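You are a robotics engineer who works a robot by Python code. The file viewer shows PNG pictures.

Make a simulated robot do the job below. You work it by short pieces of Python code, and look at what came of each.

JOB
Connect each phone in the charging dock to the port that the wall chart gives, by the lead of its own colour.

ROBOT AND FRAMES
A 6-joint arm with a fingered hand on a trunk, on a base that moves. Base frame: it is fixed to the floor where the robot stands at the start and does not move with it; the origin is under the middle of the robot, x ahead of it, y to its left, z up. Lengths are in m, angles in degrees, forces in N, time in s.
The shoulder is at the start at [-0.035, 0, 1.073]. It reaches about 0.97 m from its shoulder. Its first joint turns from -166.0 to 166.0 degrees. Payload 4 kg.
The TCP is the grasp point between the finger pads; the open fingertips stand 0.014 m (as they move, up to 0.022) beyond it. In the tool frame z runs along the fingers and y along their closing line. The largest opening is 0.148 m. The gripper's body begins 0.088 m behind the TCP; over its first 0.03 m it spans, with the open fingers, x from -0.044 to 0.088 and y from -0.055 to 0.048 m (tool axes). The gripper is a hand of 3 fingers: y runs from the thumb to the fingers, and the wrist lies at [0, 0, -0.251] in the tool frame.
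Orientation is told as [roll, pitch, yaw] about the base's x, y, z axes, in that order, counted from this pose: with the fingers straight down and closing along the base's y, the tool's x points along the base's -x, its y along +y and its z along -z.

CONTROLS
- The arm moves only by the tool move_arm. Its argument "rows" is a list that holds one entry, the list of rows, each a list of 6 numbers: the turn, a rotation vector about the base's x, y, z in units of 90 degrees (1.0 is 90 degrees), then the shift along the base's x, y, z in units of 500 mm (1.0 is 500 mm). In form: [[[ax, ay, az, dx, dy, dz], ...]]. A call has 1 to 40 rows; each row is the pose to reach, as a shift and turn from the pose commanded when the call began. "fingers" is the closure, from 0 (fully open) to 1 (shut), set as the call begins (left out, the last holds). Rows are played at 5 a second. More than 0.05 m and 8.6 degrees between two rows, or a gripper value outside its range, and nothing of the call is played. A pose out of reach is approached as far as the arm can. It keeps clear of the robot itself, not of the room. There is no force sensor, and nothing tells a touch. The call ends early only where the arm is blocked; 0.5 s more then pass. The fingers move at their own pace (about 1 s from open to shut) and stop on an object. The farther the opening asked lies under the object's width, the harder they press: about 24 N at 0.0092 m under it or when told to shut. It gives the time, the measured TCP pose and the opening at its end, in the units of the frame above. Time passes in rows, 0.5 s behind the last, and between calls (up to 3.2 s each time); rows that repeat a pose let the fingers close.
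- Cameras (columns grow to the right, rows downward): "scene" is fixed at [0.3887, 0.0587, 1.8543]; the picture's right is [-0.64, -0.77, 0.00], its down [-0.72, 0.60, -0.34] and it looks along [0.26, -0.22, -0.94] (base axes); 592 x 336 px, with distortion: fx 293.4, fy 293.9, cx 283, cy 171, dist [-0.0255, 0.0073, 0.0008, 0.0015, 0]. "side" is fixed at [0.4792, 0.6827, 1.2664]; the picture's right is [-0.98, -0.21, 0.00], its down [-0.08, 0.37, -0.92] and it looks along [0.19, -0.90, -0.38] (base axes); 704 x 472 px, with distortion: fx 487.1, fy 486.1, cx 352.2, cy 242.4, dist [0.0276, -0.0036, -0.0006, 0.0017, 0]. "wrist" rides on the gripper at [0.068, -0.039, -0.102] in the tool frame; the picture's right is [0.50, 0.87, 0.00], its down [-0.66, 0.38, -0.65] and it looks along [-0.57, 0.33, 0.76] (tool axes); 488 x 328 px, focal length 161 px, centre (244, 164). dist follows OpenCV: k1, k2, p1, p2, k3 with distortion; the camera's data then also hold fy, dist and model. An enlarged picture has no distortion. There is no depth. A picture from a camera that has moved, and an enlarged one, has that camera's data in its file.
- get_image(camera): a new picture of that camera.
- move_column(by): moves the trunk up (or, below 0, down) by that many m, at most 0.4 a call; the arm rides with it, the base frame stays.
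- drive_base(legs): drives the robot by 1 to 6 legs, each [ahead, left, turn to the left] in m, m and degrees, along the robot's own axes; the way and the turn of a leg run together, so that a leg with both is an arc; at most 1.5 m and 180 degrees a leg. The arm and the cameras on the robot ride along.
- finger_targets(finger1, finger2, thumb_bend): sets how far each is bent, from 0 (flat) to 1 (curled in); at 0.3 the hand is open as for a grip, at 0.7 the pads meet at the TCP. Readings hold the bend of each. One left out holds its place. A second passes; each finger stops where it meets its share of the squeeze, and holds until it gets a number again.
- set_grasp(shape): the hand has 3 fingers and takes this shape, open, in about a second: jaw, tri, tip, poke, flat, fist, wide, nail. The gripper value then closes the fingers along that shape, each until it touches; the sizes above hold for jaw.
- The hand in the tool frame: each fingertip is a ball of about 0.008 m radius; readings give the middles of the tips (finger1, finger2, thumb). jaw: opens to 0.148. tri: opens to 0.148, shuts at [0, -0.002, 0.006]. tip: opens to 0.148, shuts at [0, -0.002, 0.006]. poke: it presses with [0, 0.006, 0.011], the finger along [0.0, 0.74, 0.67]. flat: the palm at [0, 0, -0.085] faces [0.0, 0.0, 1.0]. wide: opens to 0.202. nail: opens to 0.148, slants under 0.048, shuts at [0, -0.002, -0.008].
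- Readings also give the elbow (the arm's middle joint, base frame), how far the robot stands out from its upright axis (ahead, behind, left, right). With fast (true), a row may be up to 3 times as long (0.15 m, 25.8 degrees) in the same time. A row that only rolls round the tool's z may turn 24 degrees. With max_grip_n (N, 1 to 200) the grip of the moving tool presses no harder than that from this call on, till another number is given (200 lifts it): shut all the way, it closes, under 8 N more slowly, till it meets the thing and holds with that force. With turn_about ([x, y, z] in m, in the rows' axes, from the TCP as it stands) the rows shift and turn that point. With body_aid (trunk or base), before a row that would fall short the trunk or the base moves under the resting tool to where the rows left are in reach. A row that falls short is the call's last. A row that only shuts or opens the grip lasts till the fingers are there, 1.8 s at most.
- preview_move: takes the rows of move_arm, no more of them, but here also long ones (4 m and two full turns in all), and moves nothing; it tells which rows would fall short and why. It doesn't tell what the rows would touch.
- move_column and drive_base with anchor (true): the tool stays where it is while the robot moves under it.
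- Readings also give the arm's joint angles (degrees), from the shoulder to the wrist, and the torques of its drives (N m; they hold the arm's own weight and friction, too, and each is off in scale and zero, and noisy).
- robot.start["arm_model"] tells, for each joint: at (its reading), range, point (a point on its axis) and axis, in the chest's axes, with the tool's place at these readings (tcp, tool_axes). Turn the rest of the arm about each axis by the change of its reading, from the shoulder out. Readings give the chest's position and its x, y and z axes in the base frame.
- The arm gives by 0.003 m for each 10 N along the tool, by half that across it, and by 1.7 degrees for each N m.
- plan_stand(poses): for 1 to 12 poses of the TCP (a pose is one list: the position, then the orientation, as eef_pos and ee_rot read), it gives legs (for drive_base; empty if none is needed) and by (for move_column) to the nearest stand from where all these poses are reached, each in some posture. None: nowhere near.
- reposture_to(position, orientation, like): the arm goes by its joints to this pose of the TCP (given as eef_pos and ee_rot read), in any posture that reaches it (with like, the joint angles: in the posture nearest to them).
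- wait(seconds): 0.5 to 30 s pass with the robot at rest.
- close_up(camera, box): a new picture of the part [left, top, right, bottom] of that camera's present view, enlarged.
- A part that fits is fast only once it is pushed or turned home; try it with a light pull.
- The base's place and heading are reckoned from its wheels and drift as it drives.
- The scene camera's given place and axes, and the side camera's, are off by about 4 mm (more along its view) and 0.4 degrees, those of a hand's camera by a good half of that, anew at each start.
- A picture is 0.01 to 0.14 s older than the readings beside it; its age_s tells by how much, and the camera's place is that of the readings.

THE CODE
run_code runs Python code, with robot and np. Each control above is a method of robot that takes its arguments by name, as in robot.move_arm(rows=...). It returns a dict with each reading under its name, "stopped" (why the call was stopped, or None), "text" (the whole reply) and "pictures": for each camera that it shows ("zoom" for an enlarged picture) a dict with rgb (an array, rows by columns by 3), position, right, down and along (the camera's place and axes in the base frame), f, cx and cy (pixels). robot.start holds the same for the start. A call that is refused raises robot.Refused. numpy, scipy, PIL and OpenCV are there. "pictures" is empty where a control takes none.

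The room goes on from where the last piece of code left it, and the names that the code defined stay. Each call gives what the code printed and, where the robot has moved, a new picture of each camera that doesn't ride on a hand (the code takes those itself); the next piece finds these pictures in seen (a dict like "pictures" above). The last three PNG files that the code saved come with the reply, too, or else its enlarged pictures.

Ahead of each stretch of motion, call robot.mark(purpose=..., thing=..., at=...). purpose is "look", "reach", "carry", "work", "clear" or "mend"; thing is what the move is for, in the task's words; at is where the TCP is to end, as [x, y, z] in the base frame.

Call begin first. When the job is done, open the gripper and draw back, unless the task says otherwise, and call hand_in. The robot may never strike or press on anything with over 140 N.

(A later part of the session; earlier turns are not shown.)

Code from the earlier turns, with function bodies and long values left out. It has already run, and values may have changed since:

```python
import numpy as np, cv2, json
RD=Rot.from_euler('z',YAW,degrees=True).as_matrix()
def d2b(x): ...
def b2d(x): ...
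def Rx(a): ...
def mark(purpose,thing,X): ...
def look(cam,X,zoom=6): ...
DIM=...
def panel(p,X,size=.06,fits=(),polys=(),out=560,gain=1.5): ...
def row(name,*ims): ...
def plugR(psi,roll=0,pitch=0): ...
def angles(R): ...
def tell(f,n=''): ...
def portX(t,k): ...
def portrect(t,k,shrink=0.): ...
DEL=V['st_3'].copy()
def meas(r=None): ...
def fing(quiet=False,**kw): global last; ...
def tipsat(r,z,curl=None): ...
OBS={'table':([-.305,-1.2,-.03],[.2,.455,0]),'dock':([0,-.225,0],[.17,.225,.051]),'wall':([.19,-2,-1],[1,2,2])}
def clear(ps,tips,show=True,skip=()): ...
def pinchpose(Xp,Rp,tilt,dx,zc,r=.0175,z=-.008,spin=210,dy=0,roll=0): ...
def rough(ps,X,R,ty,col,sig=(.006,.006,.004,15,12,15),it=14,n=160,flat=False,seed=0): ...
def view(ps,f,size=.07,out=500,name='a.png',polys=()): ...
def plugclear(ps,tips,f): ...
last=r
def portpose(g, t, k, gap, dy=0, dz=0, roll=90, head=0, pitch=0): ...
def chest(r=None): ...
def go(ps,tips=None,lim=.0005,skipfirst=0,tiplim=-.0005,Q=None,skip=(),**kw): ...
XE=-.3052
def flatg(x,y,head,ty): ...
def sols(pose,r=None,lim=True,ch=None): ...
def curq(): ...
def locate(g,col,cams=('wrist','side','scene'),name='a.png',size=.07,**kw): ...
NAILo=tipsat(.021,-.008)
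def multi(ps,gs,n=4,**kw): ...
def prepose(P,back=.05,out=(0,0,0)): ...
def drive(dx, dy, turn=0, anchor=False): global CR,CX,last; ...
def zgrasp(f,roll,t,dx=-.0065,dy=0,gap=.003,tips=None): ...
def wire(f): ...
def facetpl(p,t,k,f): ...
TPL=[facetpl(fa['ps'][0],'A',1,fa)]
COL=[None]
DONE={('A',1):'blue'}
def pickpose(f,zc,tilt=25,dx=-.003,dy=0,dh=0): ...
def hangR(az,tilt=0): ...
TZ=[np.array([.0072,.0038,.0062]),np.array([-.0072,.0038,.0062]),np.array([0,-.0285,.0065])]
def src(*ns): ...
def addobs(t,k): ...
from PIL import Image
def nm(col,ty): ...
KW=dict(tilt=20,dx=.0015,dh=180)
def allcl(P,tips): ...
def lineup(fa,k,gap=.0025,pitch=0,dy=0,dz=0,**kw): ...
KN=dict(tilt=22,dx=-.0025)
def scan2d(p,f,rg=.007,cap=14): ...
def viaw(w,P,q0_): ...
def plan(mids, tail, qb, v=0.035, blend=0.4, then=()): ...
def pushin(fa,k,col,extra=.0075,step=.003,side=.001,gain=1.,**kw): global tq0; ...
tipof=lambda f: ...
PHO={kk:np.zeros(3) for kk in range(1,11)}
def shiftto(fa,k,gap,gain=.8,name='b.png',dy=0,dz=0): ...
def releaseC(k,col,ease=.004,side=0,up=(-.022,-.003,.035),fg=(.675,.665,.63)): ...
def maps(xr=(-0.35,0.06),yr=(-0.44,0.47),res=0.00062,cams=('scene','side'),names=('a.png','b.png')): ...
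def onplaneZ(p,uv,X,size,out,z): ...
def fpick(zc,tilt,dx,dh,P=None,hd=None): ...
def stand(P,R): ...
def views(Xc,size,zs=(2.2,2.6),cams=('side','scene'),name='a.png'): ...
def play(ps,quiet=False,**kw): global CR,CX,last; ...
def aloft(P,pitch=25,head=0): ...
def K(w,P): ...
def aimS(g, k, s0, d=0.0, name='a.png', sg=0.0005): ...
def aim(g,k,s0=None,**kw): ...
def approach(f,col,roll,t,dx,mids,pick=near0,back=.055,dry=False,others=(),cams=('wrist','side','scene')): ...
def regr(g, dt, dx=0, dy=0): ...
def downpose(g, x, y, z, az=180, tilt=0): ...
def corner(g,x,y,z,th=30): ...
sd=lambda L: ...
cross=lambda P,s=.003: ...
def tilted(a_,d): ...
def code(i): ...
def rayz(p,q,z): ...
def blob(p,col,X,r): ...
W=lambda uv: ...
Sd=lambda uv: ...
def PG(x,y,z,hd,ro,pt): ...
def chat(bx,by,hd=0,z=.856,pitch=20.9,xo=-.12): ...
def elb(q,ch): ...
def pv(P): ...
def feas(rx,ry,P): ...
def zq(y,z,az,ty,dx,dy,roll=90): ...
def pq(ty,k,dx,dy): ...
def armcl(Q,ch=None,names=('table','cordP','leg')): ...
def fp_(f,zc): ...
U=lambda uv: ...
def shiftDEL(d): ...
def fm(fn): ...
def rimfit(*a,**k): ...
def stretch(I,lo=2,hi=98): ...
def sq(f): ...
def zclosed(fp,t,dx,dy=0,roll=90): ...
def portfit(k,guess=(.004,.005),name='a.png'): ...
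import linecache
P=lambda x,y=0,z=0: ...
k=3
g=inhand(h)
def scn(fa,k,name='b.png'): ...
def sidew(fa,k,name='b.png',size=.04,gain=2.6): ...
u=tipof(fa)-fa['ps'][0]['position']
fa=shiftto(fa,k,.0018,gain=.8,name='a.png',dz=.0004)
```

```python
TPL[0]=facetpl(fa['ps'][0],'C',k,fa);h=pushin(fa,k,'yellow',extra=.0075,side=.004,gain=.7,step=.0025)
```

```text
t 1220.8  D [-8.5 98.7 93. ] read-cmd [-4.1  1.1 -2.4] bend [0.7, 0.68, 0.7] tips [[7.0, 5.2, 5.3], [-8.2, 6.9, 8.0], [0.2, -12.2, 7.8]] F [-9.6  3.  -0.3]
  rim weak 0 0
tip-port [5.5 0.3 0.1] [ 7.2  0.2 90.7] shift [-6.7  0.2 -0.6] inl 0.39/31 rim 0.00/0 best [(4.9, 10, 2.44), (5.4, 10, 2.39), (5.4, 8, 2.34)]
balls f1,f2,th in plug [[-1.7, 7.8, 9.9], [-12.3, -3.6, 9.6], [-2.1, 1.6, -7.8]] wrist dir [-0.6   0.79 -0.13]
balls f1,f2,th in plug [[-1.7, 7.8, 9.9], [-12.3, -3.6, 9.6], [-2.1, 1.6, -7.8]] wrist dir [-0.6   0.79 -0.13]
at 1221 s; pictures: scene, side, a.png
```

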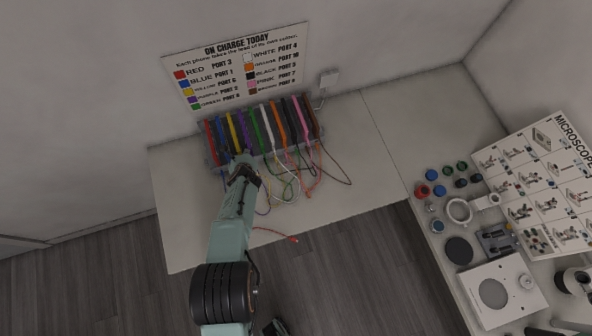

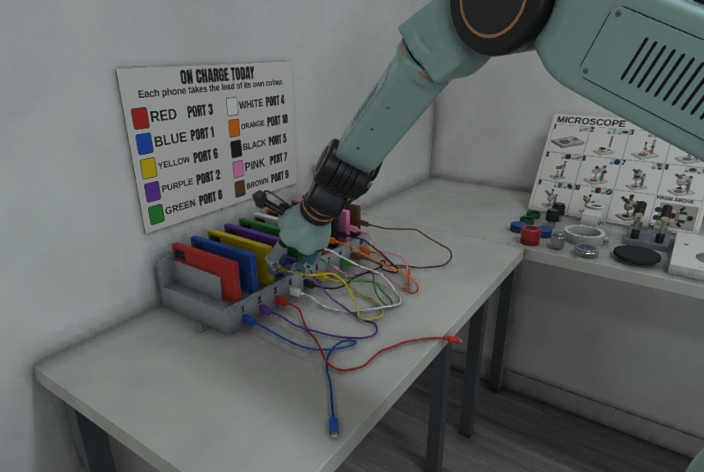

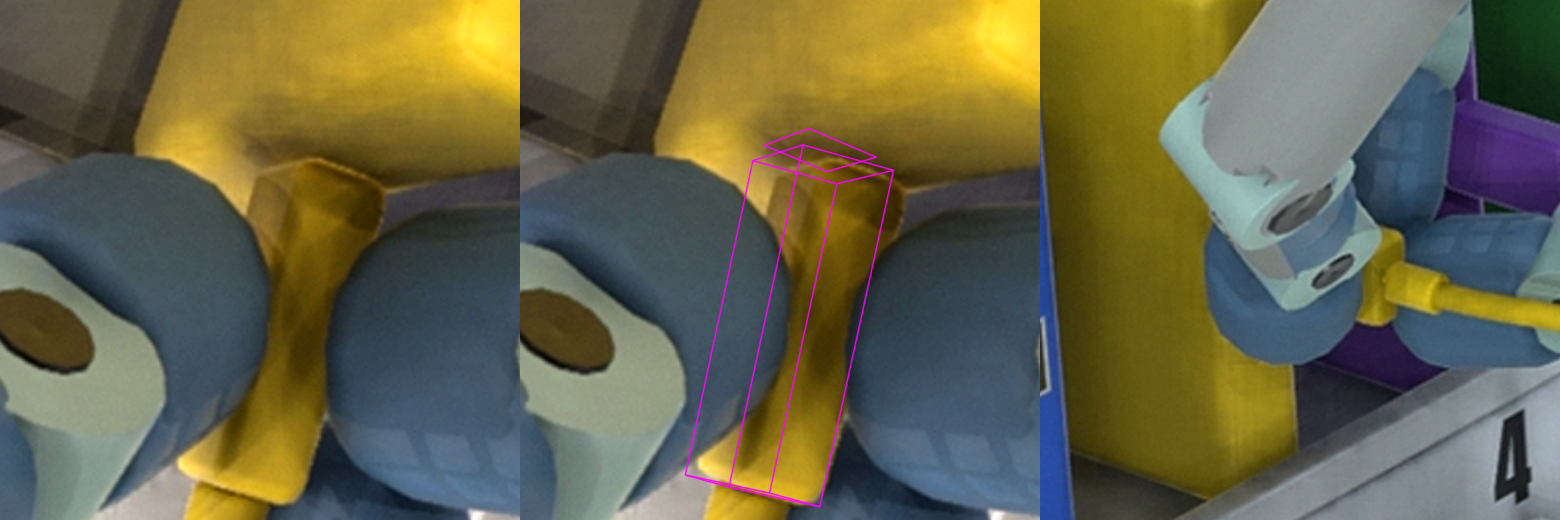

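```python
X0,R0c=meas();play([(X0+RD@np.array([.0007,.001,0]),R0c),(X0+RD@np.array([.0013,.002,0]),R0c)])
Xv=portX('C',k)-RD[:,0]*.008;row('b.png',panel(look('wrist',Xv,4.6),Xv,.04,out=450,gain=1.6),panel(look('scene',Xv,6),Xv,.05,out=450,gain=1.6))
fs=releaseC(k,'yellow',ease=.006,side=.002)
```

```text
t 1221.7  D [ -7.2 100.7  93. ] read-cmd [-1.6  0.2 -0.9] bend [0.7, 0.67, 0.68] tips [[6.2, 5.3, 6.2], [-10.9, 6.5, 6.0], [-0.6, -11.7, 5.8]] F [-7.2  1.7 -0.2]
dock:24.6 nail2@0 | ph3:4.7 f1L1@0 | ph3:2.2 nail1@0 | plC4:21.5 f1L1@0 | plC4:18.3 f1L2@0 | coC4:11.0 f2L1@1 | coC4:11.5 f2L2@1
seat C 3 depth 7.1 of 6.4 [-1.  -1.1] [-7.1 -2.4 91.1] inl 0.63/51
at 1225 s; pictures: scene, side, b.png, a.png
```

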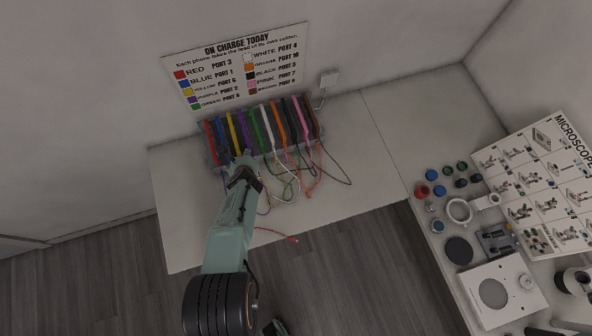

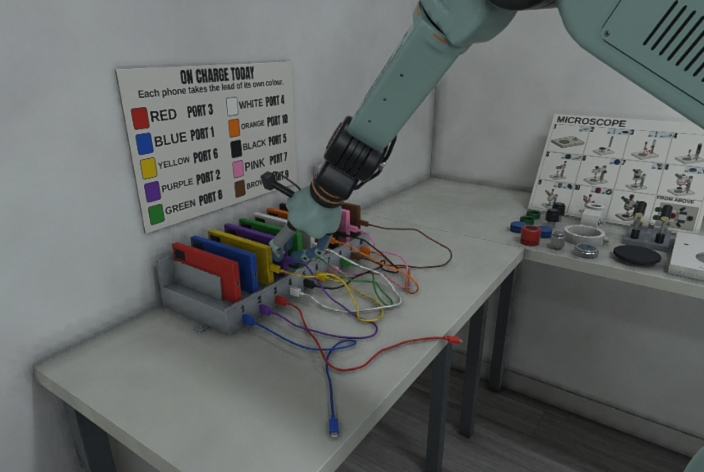

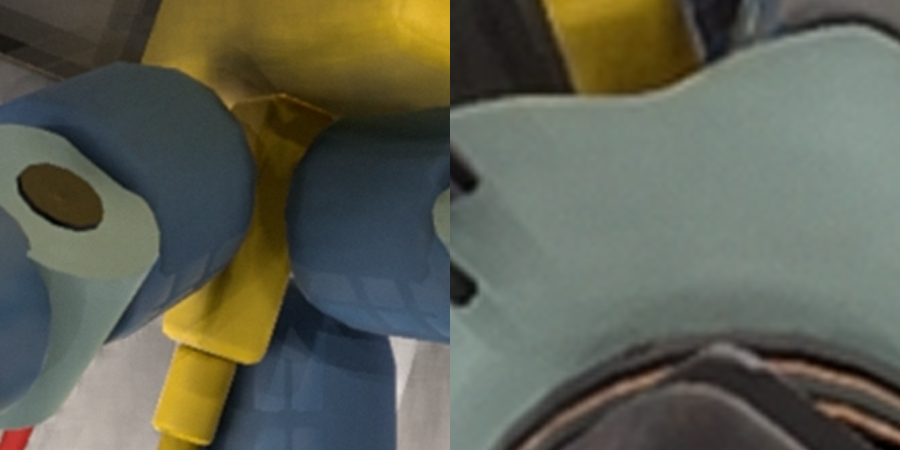

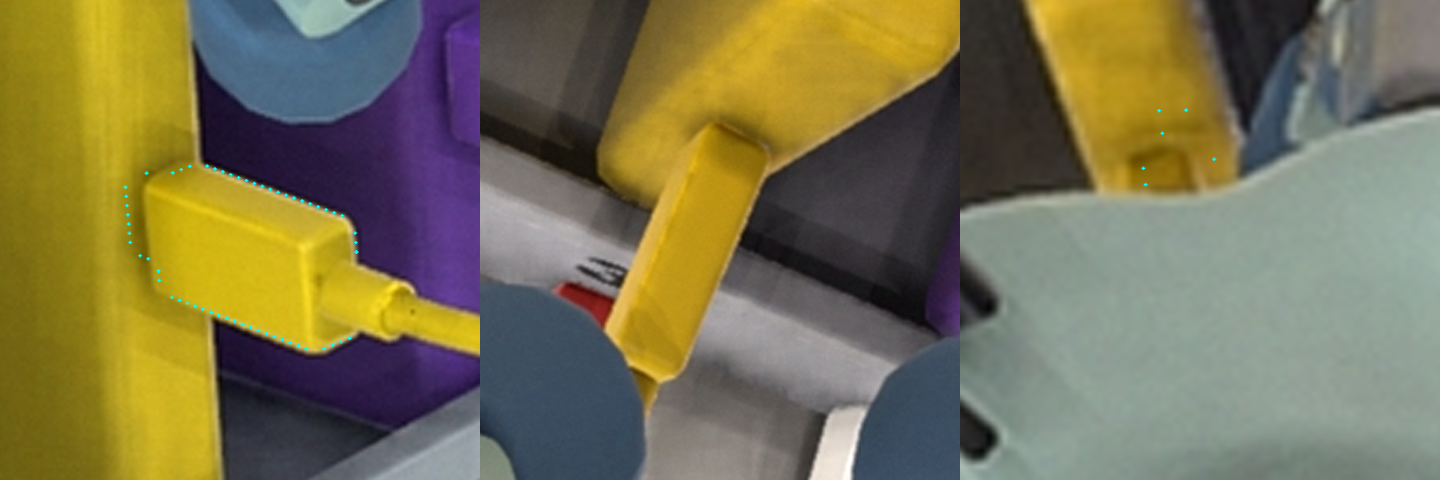

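```python
DONE[('C',3)]='yellow';addobs('C',3)
COL[0]='red';Xr=d2b([-.323,.008,.004]);pS,pC=look('side',Xr,6),look('scene',Xr,6)
cs=[rough([pS,pC],Xr,plugR(225,r_,0),'C','red',(.003,.003,.003,10,10,15),it=10,n=120) for r_ in (0,45,90,135)];cs.sort(key=lambda c:-c['n'])
fR=multi([pS,pC],cs[:3],n=4,off=.001);tell(fR);print((RD.T@fR['R']).T.round(2).tolist());view([pS,pC],fR,.06,out=520,name='c.png');maps(yr=(-.2,.47),res=.0005)
```

```text
pos mm [-320.9    7.8   -7.1] head,pitch,roll [-128.7  -20.3   10.4] sd [0.64 0.7  0.52 0.88 0.35 0.44] inl 0.85/131
[[-0.59, -0.73, -0.35], [0.73, -0.66, 0.17], [-0.35, -0.15, 0.92]]
at 1225 s; pictures: c.png, a.png, b.png
```

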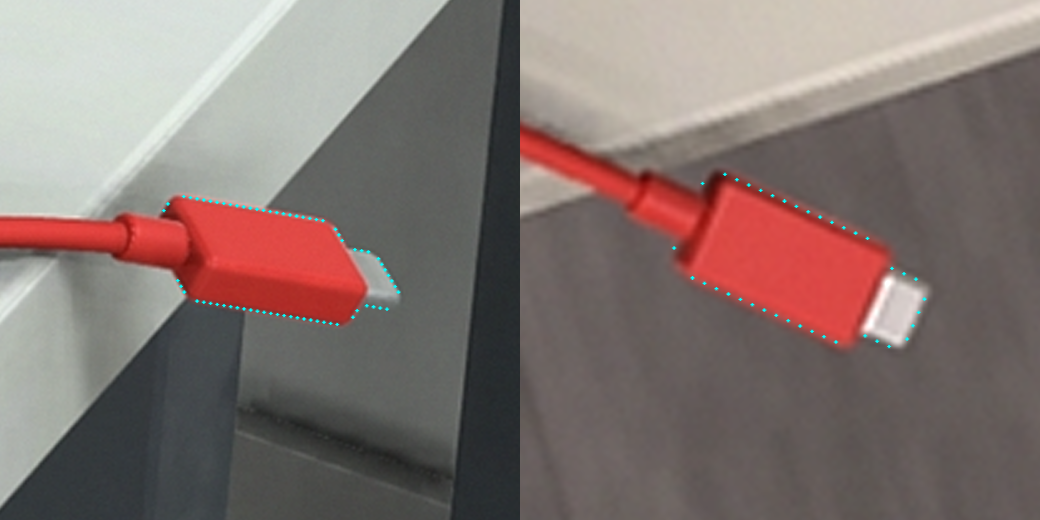

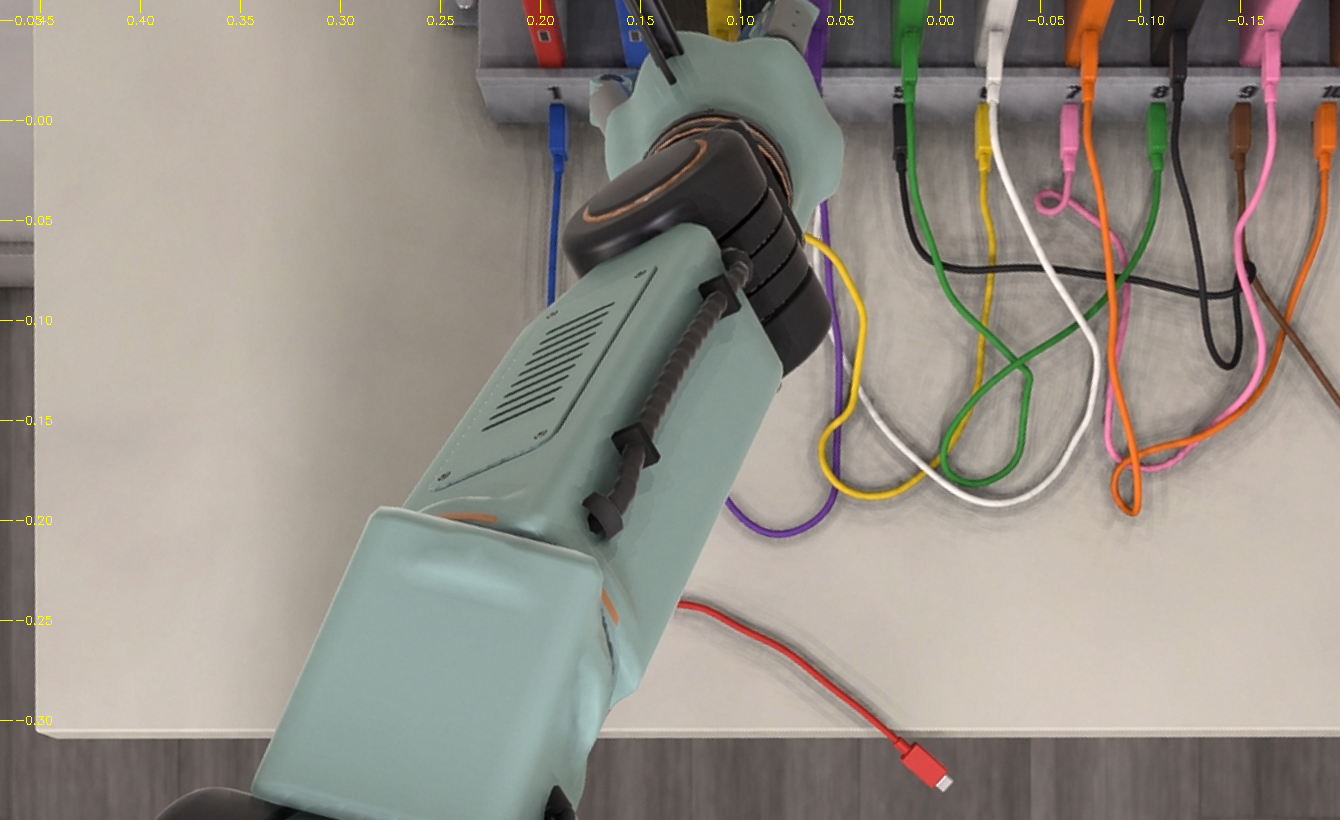

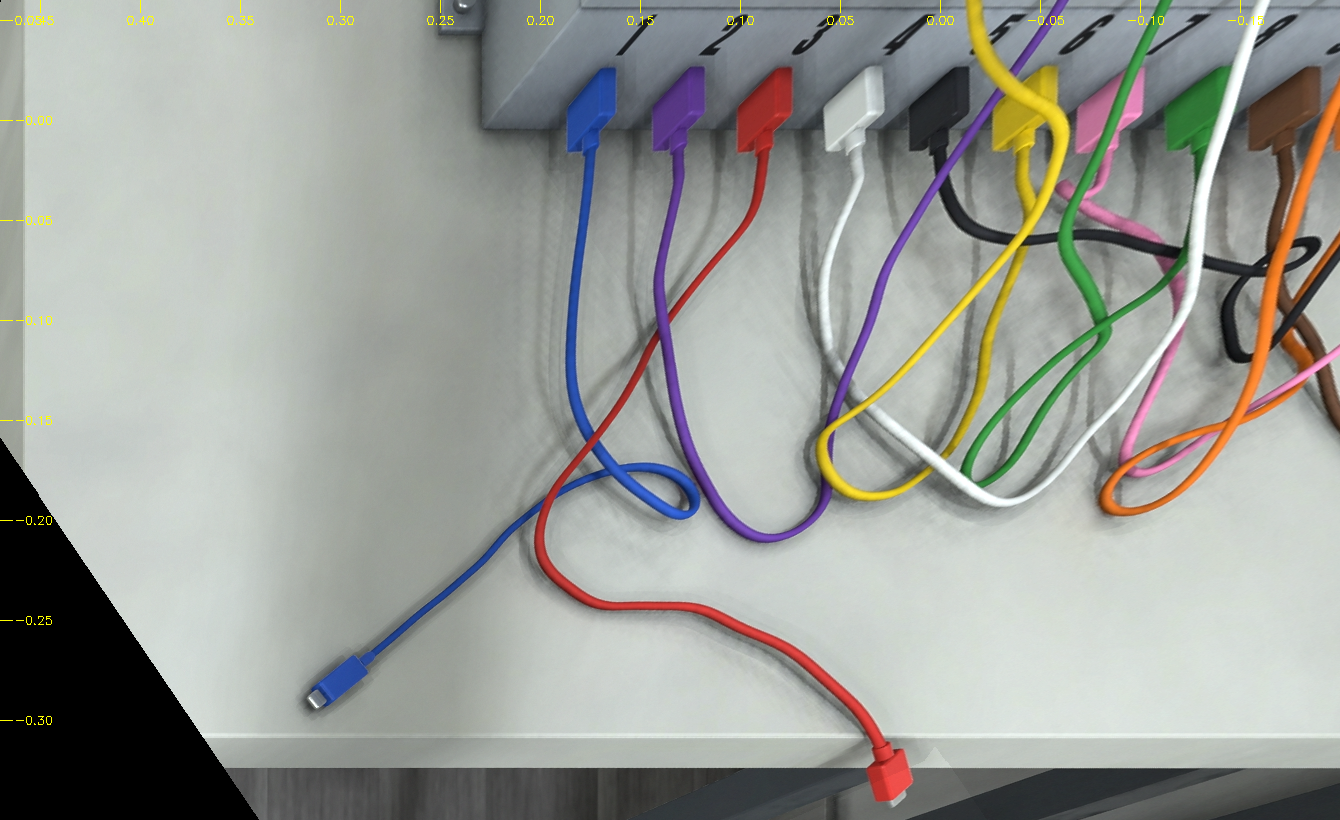

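```python
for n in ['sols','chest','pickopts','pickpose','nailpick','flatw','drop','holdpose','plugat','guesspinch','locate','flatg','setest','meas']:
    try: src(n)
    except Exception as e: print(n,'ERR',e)
print(KW,KN,b2d([0,0,0]),RD.round(3))
idx=[i for i in range(300,800) if 'code%d'%i in linecache.cache and 'drive_base' in code(i)];print(idx)
idx=[i for i in range(300,800) if 'code%d'%i in linecache.cache and ('nailpick(' in code(i) or 'drop(' in code(i))];print(idx)
```

```text
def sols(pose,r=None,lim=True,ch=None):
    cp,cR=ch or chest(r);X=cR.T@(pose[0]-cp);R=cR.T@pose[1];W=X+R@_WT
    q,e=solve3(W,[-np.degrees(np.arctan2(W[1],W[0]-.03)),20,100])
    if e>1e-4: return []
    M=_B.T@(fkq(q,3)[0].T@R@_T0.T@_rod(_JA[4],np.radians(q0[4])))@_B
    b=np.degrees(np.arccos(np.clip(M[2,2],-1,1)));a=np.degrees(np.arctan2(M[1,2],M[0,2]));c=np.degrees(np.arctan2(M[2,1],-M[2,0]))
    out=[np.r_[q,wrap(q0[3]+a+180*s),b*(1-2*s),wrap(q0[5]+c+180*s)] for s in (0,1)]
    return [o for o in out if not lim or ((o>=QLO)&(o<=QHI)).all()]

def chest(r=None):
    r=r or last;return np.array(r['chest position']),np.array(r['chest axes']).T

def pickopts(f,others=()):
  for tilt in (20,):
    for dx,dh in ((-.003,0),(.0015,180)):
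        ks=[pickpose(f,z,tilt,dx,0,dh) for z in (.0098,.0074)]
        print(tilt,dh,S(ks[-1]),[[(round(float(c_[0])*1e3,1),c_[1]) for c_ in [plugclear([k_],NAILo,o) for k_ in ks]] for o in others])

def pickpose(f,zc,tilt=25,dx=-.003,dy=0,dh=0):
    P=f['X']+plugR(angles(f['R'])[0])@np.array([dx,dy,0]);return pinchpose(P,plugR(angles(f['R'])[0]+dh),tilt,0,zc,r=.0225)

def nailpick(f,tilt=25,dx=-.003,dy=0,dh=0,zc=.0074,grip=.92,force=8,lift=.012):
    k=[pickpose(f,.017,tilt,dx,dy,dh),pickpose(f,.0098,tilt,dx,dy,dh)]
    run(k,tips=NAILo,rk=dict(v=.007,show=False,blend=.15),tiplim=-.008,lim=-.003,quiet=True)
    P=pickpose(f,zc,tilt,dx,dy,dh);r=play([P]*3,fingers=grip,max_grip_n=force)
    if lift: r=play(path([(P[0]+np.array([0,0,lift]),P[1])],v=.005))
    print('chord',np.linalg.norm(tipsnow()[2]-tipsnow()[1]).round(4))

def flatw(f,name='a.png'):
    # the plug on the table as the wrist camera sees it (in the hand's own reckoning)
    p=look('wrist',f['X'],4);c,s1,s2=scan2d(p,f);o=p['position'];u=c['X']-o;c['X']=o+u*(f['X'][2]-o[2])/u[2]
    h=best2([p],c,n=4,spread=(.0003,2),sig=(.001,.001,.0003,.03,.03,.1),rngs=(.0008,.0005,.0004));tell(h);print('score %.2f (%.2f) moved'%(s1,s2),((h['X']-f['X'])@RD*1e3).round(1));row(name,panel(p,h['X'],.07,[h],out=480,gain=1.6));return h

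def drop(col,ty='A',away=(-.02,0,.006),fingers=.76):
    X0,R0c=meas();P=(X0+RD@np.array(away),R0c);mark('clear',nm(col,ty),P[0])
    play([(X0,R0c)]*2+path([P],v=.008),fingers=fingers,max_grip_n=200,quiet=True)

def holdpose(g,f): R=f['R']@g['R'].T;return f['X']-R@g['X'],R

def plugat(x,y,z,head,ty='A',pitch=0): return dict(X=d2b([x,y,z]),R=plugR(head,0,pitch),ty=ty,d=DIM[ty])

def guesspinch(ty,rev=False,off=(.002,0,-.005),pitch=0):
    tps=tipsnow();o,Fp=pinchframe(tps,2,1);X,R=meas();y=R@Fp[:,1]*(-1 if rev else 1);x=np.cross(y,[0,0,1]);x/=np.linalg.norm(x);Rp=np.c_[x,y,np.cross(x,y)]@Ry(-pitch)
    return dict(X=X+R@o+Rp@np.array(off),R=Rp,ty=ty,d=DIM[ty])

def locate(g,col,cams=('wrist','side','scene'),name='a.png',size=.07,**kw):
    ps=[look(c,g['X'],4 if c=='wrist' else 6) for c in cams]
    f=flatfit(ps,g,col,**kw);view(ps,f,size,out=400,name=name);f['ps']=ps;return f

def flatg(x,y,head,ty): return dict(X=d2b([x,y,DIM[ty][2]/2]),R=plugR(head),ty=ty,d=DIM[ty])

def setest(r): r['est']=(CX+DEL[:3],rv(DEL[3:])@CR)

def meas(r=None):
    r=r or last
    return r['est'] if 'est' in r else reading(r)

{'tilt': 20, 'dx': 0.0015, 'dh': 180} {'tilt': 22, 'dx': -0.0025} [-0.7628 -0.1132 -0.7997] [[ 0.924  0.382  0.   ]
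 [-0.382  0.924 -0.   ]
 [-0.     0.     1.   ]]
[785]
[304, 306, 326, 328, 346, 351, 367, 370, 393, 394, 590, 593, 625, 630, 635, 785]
at 1225 s; pictures: none, as the robot has not moved
```

```python
import re
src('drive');COL[0]='blue'
fB=locate(flatg(-.279,.302,140,'C'),'blue',('side',));
gZ=g;cp0,cR0=chest()
def at(dx,dy): return (cp0+RD@np.array([dx,dy,0]),cR0)
def SS(P,ch): return [q.round().astype(int).tolist() for q in sols(P,ch=ch,lim=True)]
for dx,dy in ((0,0),(0,.15),(-.03,-.26),(-.02,-.33),(-.1,0),(-.08,.1)):
    ch=at(dx,dy);print('base',(b2d([.1659,.3339,0])[:2]+[dx,dy]).round(3))
    for k_ in (2,1): print('  port',k_,SS(portpose(gZ,'C',k_,.004),ch))
    for y in (.13,.17,.26):
        fh=dict(X=d2b([-.315,y,-.12]),R=hangR(180),ty='C',d=DIM['C']);print('  hang',y,SS(prepose(zgrasp(fh,90,34,dx=-.0067,gap=.005,tips=TZ),.04),ch))
    print('  pickB',SS(pickpose(fB,.0074,**KW),ch),SS(pickpose(fB,.0074,**KN),ch))
```

```text
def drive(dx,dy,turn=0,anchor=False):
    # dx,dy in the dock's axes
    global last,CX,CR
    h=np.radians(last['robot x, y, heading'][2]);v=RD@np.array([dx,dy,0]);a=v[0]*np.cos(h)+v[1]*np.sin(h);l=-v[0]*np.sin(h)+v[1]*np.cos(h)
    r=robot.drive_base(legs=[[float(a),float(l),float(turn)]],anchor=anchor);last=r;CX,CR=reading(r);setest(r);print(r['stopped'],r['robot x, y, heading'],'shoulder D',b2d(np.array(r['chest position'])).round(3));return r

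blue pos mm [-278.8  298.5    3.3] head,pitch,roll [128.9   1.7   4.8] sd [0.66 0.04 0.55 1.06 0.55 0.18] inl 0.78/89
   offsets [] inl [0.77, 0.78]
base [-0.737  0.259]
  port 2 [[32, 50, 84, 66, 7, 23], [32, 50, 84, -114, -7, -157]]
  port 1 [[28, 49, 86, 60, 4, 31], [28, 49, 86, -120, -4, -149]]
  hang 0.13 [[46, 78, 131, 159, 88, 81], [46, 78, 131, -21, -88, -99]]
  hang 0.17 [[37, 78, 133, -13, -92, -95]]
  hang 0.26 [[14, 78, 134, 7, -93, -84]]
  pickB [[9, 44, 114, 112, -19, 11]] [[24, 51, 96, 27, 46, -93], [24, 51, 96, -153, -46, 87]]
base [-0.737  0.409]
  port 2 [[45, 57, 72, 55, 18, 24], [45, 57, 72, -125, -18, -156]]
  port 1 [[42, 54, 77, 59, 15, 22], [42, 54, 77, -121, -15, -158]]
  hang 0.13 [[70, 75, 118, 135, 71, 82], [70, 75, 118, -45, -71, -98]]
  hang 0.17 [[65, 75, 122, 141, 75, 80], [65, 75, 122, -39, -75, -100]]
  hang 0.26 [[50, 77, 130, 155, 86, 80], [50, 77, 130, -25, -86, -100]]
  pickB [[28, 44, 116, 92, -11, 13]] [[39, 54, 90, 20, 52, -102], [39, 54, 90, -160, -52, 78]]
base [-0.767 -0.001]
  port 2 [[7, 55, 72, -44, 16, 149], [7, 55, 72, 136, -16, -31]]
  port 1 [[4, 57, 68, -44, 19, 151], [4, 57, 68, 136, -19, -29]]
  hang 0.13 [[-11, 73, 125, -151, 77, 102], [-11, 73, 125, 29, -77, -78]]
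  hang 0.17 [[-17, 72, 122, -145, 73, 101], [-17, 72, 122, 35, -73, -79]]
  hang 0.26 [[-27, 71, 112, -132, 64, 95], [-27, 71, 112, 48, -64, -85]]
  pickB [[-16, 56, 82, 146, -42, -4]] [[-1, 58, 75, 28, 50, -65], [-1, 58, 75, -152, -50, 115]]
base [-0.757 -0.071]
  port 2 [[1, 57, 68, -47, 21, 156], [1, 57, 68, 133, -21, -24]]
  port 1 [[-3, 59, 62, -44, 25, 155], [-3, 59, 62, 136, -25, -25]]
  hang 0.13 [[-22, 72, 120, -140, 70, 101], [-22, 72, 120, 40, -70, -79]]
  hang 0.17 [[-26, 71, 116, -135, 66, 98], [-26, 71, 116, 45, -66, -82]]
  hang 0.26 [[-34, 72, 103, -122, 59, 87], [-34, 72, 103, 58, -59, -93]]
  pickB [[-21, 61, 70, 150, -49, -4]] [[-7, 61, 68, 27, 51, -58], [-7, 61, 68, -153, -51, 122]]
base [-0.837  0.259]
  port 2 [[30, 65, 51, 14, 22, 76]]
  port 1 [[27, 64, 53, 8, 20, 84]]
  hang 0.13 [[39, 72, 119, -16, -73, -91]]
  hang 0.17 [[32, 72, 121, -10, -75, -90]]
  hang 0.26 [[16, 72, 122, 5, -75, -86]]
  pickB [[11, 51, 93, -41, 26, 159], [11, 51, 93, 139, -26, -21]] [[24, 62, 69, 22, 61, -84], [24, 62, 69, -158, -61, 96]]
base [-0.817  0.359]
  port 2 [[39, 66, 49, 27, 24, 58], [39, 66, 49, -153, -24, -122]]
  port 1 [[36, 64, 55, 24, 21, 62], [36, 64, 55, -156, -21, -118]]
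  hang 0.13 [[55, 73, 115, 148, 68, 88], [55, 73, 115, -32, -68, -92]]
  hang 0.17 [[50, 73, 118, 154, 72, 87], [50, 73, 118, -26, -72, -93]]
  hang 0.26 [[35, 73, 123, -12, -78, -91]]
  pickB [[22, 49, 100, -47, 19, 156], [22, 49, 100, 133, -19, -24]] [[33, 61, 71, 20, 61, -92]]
at 1225 s; pictures: a.png
```

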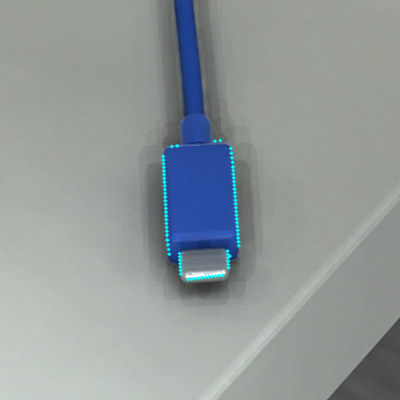

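```python
ch=at(-.025,-.33);redC=OBS.pop('redC');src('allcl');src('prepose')
ff=dict(fR,R=fR['R']@Rx(180)) if (RD.T@fR['R'])[0,1]>0 else fR;print((RD.T@ff['R']).T.round(2).tolist())
for roll in (60,75,90,105,120):
  for t in (-40,-25,-10,5):
    G=zgrasp(ff,roll,t,dx=0,gap=.004,tips=TZ);print(roll,t,allcl(G,TZ),SS(G,ch)[-1:],SS(prepose(G,.035),ch)[-1:],'wrist',b2d(G[0]-G[1][:,2]*.251).round(2))
X=d2b([-.18,.16,.005]);row('a.png',panel(look('side',X,6),X,.12,out=700,gain=1.4),panel(look('wrist',X,3),X,.12,out=700,gain=1.4))
```

```text
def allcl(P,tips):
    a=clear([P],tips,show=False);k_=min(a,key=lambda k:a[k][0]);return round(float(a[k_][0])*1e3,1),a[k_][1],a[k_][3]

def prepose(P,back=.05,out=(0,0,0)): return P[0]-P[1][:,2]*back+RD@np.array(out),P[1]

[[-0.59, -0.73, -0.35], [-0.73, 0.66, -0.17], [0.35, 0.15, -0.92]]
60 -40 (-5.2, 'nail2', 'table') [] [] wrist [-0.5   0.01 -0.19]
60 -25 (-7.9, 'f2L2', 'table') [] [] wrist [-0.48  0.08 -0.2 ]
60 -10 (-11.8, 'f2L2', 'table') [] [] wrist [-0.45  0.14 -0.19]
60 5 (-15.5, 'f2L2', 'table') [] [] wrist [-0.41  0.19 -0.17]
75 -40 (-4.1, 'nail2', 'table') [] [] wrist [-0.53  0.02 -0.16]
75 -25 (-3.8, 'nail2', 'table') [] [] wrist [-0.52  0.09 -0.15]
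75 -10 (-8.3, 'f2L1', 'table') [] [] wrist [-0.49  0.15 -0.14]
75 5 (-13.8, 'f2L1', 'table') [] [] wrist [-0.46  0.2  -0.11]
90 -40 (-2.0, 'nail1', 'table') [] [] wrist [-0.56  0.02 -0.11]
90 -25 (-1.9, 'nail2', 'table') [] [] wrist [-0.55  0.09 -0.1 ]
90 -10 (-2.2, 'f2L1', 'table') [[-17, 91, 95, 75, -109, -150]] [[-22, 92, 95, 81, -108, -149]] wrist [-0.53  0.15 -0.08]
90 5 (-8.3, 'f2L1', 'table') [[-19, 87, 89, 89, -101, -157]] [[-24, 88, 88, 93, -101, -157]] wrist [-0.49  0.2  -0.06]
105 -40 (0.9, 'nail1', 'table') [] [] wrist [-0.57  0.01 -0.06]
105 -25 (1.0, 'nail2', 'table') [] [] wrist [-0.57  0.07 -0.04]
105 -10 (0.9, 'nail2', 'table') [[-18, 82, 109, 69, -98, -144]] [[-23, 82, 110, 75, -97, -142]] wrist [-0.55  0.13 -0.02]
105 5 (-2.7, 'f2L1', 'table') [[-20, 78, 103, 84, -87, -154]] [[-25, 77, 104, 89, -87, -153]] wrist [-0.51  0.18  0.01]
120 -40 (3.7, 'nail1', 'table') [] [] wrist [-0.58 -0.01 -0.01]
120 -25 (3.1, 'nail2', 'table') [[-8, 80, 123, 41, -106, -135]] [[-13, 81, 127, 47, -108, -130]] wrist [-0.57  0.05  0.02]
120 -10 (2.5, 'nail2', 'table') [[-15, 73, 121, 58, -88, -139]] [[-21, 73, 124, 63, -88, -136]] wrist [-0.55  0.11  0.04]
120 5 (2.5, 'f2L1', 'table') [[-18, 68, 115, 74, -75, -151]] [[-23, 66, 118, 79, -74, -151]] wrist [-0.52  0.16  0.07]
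at 1225 s; pictures: a.png
```

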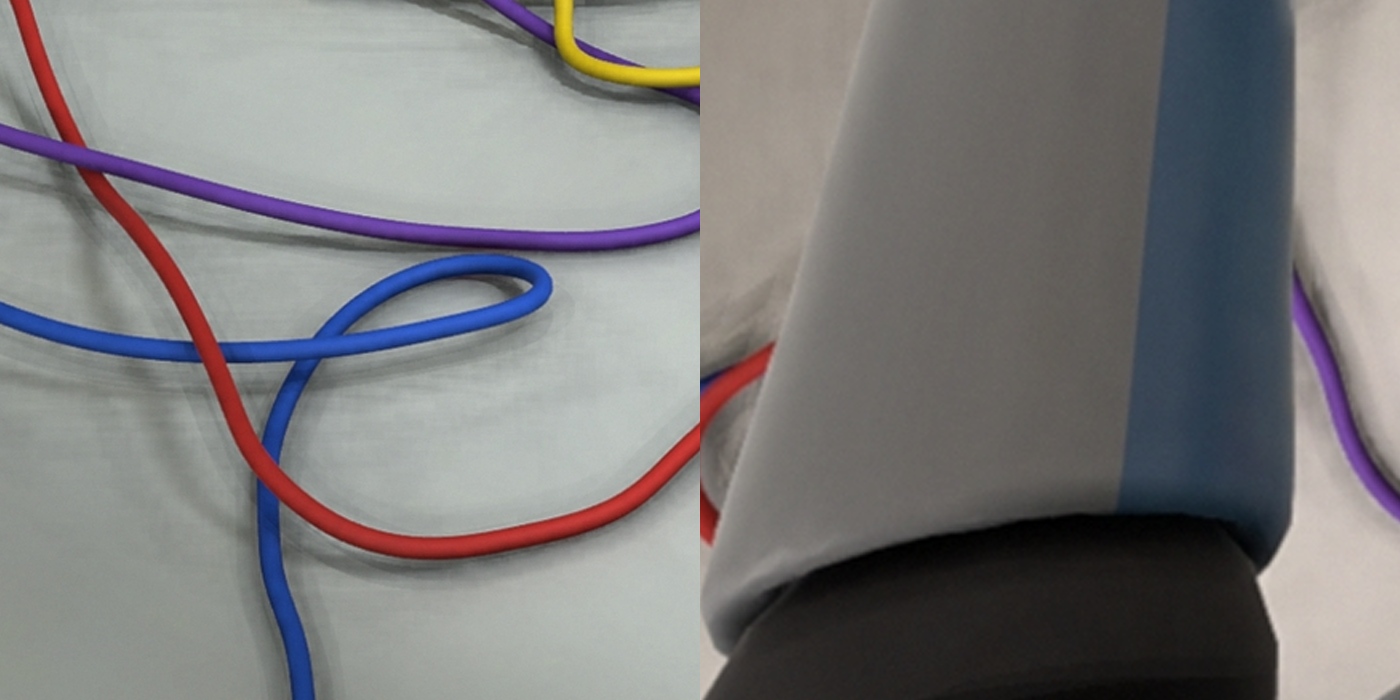

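```python
def airpinch(f,tilt,dx,dh,roll,dz,dy=0,r=.0225):
    hd=angles(f['R'])[0];P=f['X']+f['R'][:,0]*dx+plugR(hd)[:,1]*dy
    return pinchpose(P,plugR(hd+dh),tilt,0,b2d(P)[2]+.0042+dz,r=r,roll=roll)
NL=tipsat(.0195,-.008)
for dh,tilts in ((180,(20,35)),(0,(0,20))):
  for tilt in tilts:
    for roll in (-12,0,12):
      for dx in (.002,.006):
        G=airpinch(fR,tilt,dx,dh,roll,-.001);print(dh,tilt,roll,dx,allcl(G,NAILo),plugclear([G],NAILo,fR)[:2],SS(G,ch)[-1:],'wrist',b2d(G[0]-G[1][:,2]*.251).round(2))
Image.new('RGB',(8,8)).save('a.png')
```

```text
180 20 -12 0.002 (-13.4, 'f2L1', 'table') (np.float64(-0.008), 'f1L2') [[22, 47, 112, -113, -28, 127]] wrist [-0.33 -0.08  0.22]
180 20 -12 0.006 (-12.2, 'f2L1', 'table') (np.float64(-0.008), 'f1L2') [[23, 47, 112, -112, -27, 126]] wrist [-0.33 -0.08  0.22]
180 20 0 0.002 (-9.5, 'f2L2', 'table') (np.float64(-0.0079), 'f1L2') [[18, 44, 119, -79, -17, 93]] wrist [-0.37 -0.05  0.23]
180 20 0 0.006 (-10.4, 'f2L1', 'table') (np.float64(-0.0079), 'f1L2') [[18, 44, 120, -77, -17, 92]] wrist [-0.37 -0.05  0.23]
180 20 12 0.002 (-6.1, 'f2L2', 'table') (np.float64(-0.0077), 'f1L2') [[13, 43, 125, -20, -19, 36]] wrist [-0.41 -0.02  0.22]
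180 20 12 0.006 (-5.0, 'f2L2', 'table') (np.float64(-0.0077), 'f1L2') [[14, 44, 126, -20, -19, 36]] wrist [-0.41 -0.02  0.22]
180 35 -12 0.002 (-12.3, 'f2L1', 'table') (np.float64(-0.0002), 'f1L2') [[28, 49, 118, -84, -38, 94]] wrist [-0.37 -0.12  0.2 ]
180 35 -12 0.006 (-10.0, 'f2L1', 'table') (np.float64(-0.0002), 'f1L2') [[28, 49, 118, -83, -38, 93]] wrist [-0.37 -0.12  0.19]
180 35 0 0.002 (-12.2, 'f2L1', 'table') (np.float64(0.0003), 'f1L2') [[24, 47, 124, -58, -36, 66]] wrist [-0.4 -0.1  0.2]
180 35 0 0.006 (-10.0, 'f2L1', 'table') (np.float64(0.0003), 'f1L2') [[25, 47, 125, -58, -36, 66]] wrist [-0.41 -0.1   0.2 ]
180 35 12 0.002 (-6.4, 'f2L2', 'table') (np.float64(0.0006), 'f1L2') [[20, 47, 130, -33, -40, 40]] wrist [-0.44 -0.07  0.2 ]
180 35 12 0.006 (-6.3, 'f2L1', 'table') (np.float64(0.0006), 'f1L2') [[20, 47, 130, -33, -41, 40]] wrist [-0.44 -0.07  0.19]
0 0 -12 0.002 (-6.1, 'f3L2', 'table') (np.float64(0.0035), 'f2L2') [[8, 44, 117, 122, -10, 80]] wrist [-0.37  0.03  0.23]
0 0 -12 0.006 (-6.6, 'f3L2', 'table') (np.float64(0.0035), 'f2L2') [[8, 44, 118, 120, -10, 82]] wrist [-0.37  0.03  0.23]
0 0 0 0.002 (-9.9, 'f3L2', 'table') (np.float64(0.0038), 'f2L2') [[13, 45, 111, 4, 18, -166]] wrist [-0.33 -0.    0.24]
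0 0 0 0.006 (-10.2, 'f3L2', 'table') (np.float64(0.0038), 'f2L2') [[13, 45, 112, 5, 17, -166]] wrist [-0.33 -0.01  0.24]
0 0 12 0.002 (-14.4, 'f3L2', 'table') (np.float64(0.0034), 'f3L2') [] wrist [-0.29 -0.03  0.23]
0 0 12 0.006 (-14.8, 'f3L2', 'table') (np.float64(0.0034), 'f3L2') [] wrist [-0.29 -0.04  0.23]
0 20 -12 0.002 (-6.8, 'f3L2', 'table') (np.float64(0.0036), 'f2L2') [[2, 49, 102, 147, -39, 60]] wrist [-0.31  0.09  0.22]
0 20 -12 0.006 (-7.3, 'f3L2', 'table') (np.float64(0.0036), 'f2L2') [[2, 49, 103, 146, -38, 60]] wrist [-0.32  0.09  0.22]
0 20 0 0.002 (-10.4, 'f3L2', 'table') (np.float64(0.0038), 'f2L2') [[7, 51, 97, -16, 44, -143]] wrist [-0.28  0.06  0.23]
0 20 0 0.006 (-11.8, 'f3L2', 'table') (np.float64(0.0038), 'f2L2') [[7, 51, 97, -16, 43, -143]] wrist [-0.28  0.06  0.23]
0 20 12 0.002 (-16.4, 'f3L1', 'table') (np.float64(0.0035), 'f3L2') [[11, 54, 90, -4, 53, -159]] wrist [-0.24  0.03  0.22]
0 20 12 0.006 (-17.7, 'f3L1', 'table') (np.float64(0.0035), 'f3L2') [[11, 54, 90, -4, 53, -159]] wrist [-0.24  0.03  0.22]
at 1225 s; pictures: a.png
```

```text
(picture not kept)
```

```python
DV=np.array([-.025,-.33,0]);G=zgrasp(ff,112,-10,dx=.001,gap=.004,tips=TZ);Pp=prepose(G,.04);print(allcl(G,TZ),plugclear([G],TZ,fR),SS(G,ch),SS(Pp,ch),b2d(Pp[0]).round(3),curq().round())
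Pold=(Pp[0]-RD@DV,Pp[1]);qb=[q for q in sols(Pold) if q[4]<0][0];qa=curq()
Pm=viaw(qa[3:]+(qb[3:]-qa[3:])*.8,(b2d(Pold[0])+[0,0,.075]),qa+(qb-qa)*.8);qm=[q for q in sols(Pm) if q[4]<0][0]
ps,Q=plan([(.03,(-.10,.13,.17)),(.55,(-.25,.27,.15))],[Pm],qm,v=.04);clear(ps,TZ);print(Q.round().astype(int).tolist(),armcl(Q,names=('table',)))
clear([(Pm[0]+RD@DV*u,Pm[1]) for u in np.linspace(0,1,8)],TZ)
```

```text
(2.1, 'nail2', 'table') (np.float64(0.0025), 'f2L2', 0) [[-17, 78, 115, -116, 93, 38], [-17, 78, 115, 64, -93, -142]] [[-23, 78, 118, -109, 93, 41], [-23, 78, 118, 71, -93, -139]] [-0.362  0.031 -0.013] [36. 47. 84. 55. 11. 30.]
rows 30 variant 0 7.8 from [55. 11. 30.] to [  67.  -72. -105.] twist (191, 192) q3 135.0
coC3:26.6 nail2@0
[[36, 45, 86, 55, 11, 29], [36, 41, 92, 55, 10, 28], [35, 37, 98, 56, 8, 25], [33, 34, 102, 56, 6, 21], [32, 32, 106, 56, 2, 16], [30, 31, 109, 57, -1, 10], [28, 30, 112, 57, -4, 5], [26, 29, 114, 58, -8, -1], [23, 28, 117, 58, -11, -6], [21, 27, 119, 59, -14, -12], [19, 26, 122, 59, -18, -17], [16, 26, 124, 60, -21, -23], [14, 26, 126, 60, -25, -28], [11, 25, 128, 61, -28, -34], [8, 25, 130, 61, -31, -39], [6, 26, 131, 62, -35, -44], [4, 27, 132, 62, -38, -49], [1, 28, 133, 63, -40, -54], [-1, 30, 133, 63, -43, -59], [-3, 32, 134, 64, -46, -63], [-5, 34, 134, 64, -49, -68], [-7, 36, 134, 65, -52, -73], [-9, 38, 135, 65, -55, -77], [-11, 40, 135, 65, -58, -82], [-13, 42, 135, 66, -61, -87], [-15, 45, 135, 66, -63, -91], [-18, 47, 134, 67, -66, -96], [-20, 50, 134, 67, -69, -100], [-21, 52, 134, 67, -71, -104], [-21, 53, 134, 67, -72, -105]] {'table': (np.float64(0.221), 26)}
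at 1225 s; pictures: scene, side
```

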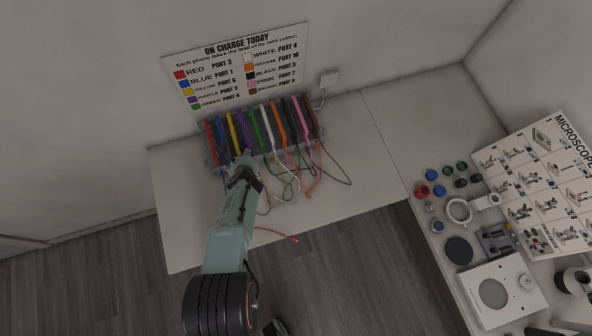

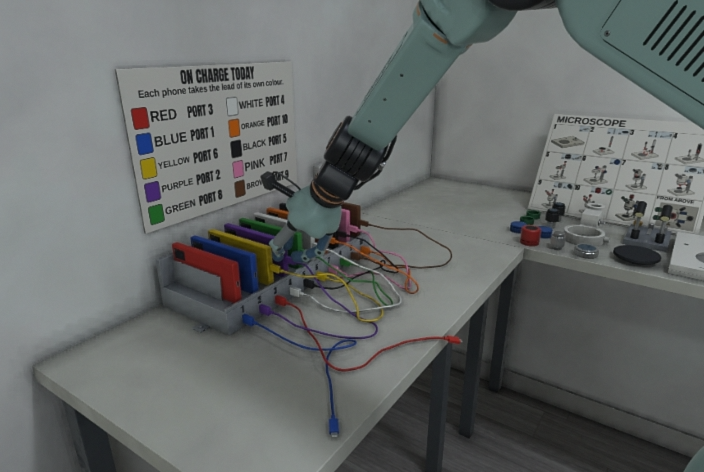

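```python
mark('reach',nm('red','C'),G[0]);fing(finger1=.70,finger2=.70,thumb_bend=.59,quiet=True);go(ps,tips=TZ,Q=Q);print(last['stands out'])
DEL0=DEL.copy();r=drive(DV[0],DV[1]);print(b2d(meas()[0]).round(4),curq().round())
pw=look('wrist',fR['X'],3);row('a.png',panel(pw,fR['X'],.1,[fR],out=600,gain=1.5),panel(look('side',fR['X'],6),fR['X'],.1,[fR],out=600,gain=1.5))
p=robot.get_image(camera='wrist')['pictures']['wrist'];Image.fromarray(p['rgb']).resize((976,656),Image.BICUBIC).save('b.png')
```

```text
coC3:26.6 nail2@0
t 1232.4  D [-337.4  361.3   62.4] read-cmd [-1.  -1.6 -0.9] bend [0.69, 0.69, 0.59] tips [[7.8, 3.8, 6.1], [-8.0, 3.7, 5.7], [-0.2, -27.4, 6.3]] F [15.6 -5.5 -8.7]
[0.433, 0.26, 0.361, 0.26]
None [0.0226, 0.0507, -0.3] shoulder D [-0.804 -0.077  0.352]
[-0.3606  0.0404  0.0611] [ -22.   53.  133.   68.  -72. -105.]
at 1235 s; pictures: scene, side, a.png, b.png
```

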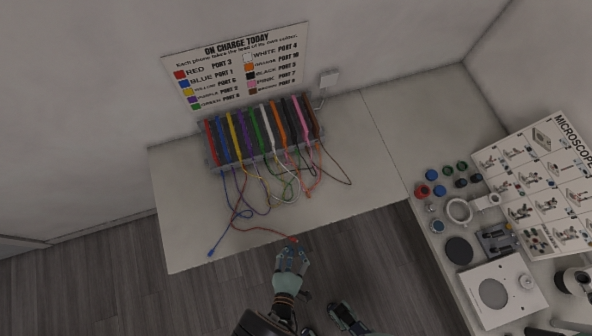

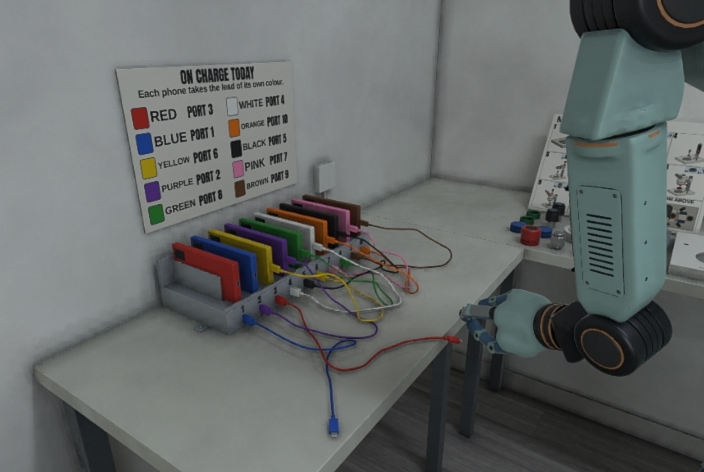

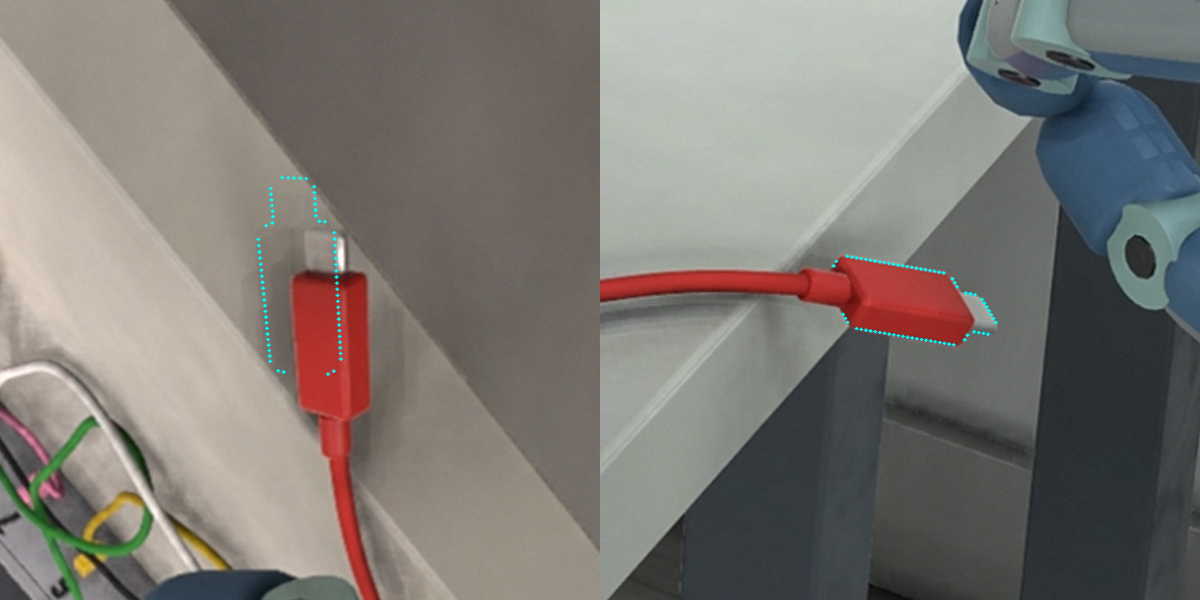

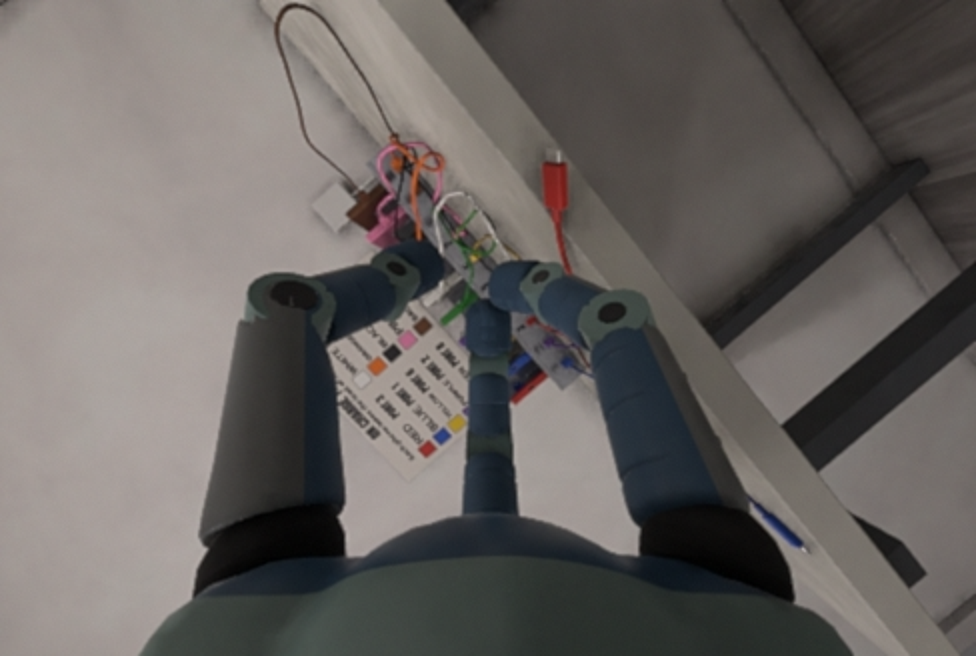

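```python
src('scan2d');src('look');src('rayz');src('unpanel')
COL[0]='red';pw=look('wrist',fR['X'],4.3);c_,s1,s2=scan2d(pw,fR,.014);o=pw['position'];u=c_['X']-o;c_['X']=o+u*(fR['X'][2]-o[2])/u[2]
hR=multi([pw],[c_],n=4,spread=(.0005,2),sig=(.002,.002,.002,.02,.02,.02));tell(hR);u=hR['X']-o;Xz=o+u*(fR['X'][2]-o[2])/u[2];print('free',((fR['X']-hR['X'])@RD*1e3).round(1),'z fixed',((fR['X']-Xz)@RD*1e3).round(1),'ray',(u@RD/np.linalg.norm(u)).round(2),b2d(o).round(3))
edge=np.array([d2b([XE,y,0]) for y in (-.2,.4)])
Xd=d2b([0,.16,.05]);row('a.png',panel(pw,hR['X'],.07,[hR],[edge],out=520,gain=1.5),panel(look('wrist',fB['X'],6),fB['X'],.09,[],wire(fB)+[edge],out=520,gain=1.5),panel(look('wrist',Xd,6),Xd,.16,[],[portrect('C',1),portrect('C',2),portrect('A',1)],out=520,gain=1.5))
```

```text
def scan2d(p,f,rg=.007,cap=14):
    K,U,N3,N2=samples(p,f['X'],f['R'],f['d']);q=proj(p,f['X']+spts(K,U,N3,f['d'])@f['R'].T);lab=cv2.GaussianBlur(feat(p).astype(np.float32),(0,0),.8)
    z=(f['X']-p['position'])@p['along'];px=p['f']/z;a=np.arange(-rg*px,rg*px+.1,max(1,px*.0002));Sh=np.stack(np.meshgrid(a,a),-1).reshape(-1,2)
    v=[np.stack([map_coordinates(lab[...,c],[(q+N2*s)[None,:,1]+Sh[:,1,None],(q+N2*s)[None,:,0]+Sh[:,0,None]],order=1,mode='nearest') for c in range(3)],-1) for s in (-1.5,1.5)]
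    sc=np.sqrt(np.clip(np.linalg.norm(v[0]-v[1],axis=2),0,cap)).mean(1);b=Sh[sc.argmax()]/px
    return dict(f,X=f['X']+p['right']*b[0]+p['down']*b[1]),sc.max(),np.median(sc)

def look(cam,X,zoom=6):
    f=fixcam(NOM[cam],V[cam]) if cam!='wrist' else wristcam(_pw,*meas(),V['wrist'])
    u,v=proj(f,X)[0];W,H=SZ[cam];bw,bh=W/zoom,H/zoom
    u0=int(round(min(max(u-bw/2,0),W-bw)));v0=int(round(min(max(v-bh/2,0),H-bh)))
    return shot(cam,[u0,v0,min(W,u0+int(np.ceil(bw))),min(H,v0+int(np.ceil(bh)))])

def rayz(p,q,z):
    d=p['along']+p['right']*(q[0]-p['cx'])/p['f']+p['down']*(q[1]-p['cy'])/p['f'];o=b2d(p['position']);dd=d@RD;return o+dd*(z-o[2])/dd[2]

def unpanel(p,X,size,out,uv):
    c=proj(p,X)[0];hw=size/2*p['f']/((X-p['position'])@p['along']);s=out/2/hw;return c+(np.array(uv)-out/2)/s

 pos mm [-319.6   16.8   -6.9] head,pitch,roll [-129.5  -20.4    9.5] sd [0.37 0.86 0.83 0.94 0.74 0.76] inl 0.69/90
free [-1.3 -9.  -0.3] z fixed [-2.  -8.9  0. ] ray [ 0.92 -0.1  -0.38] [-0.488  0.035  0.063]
at 1235 s; pictures: a.png
```

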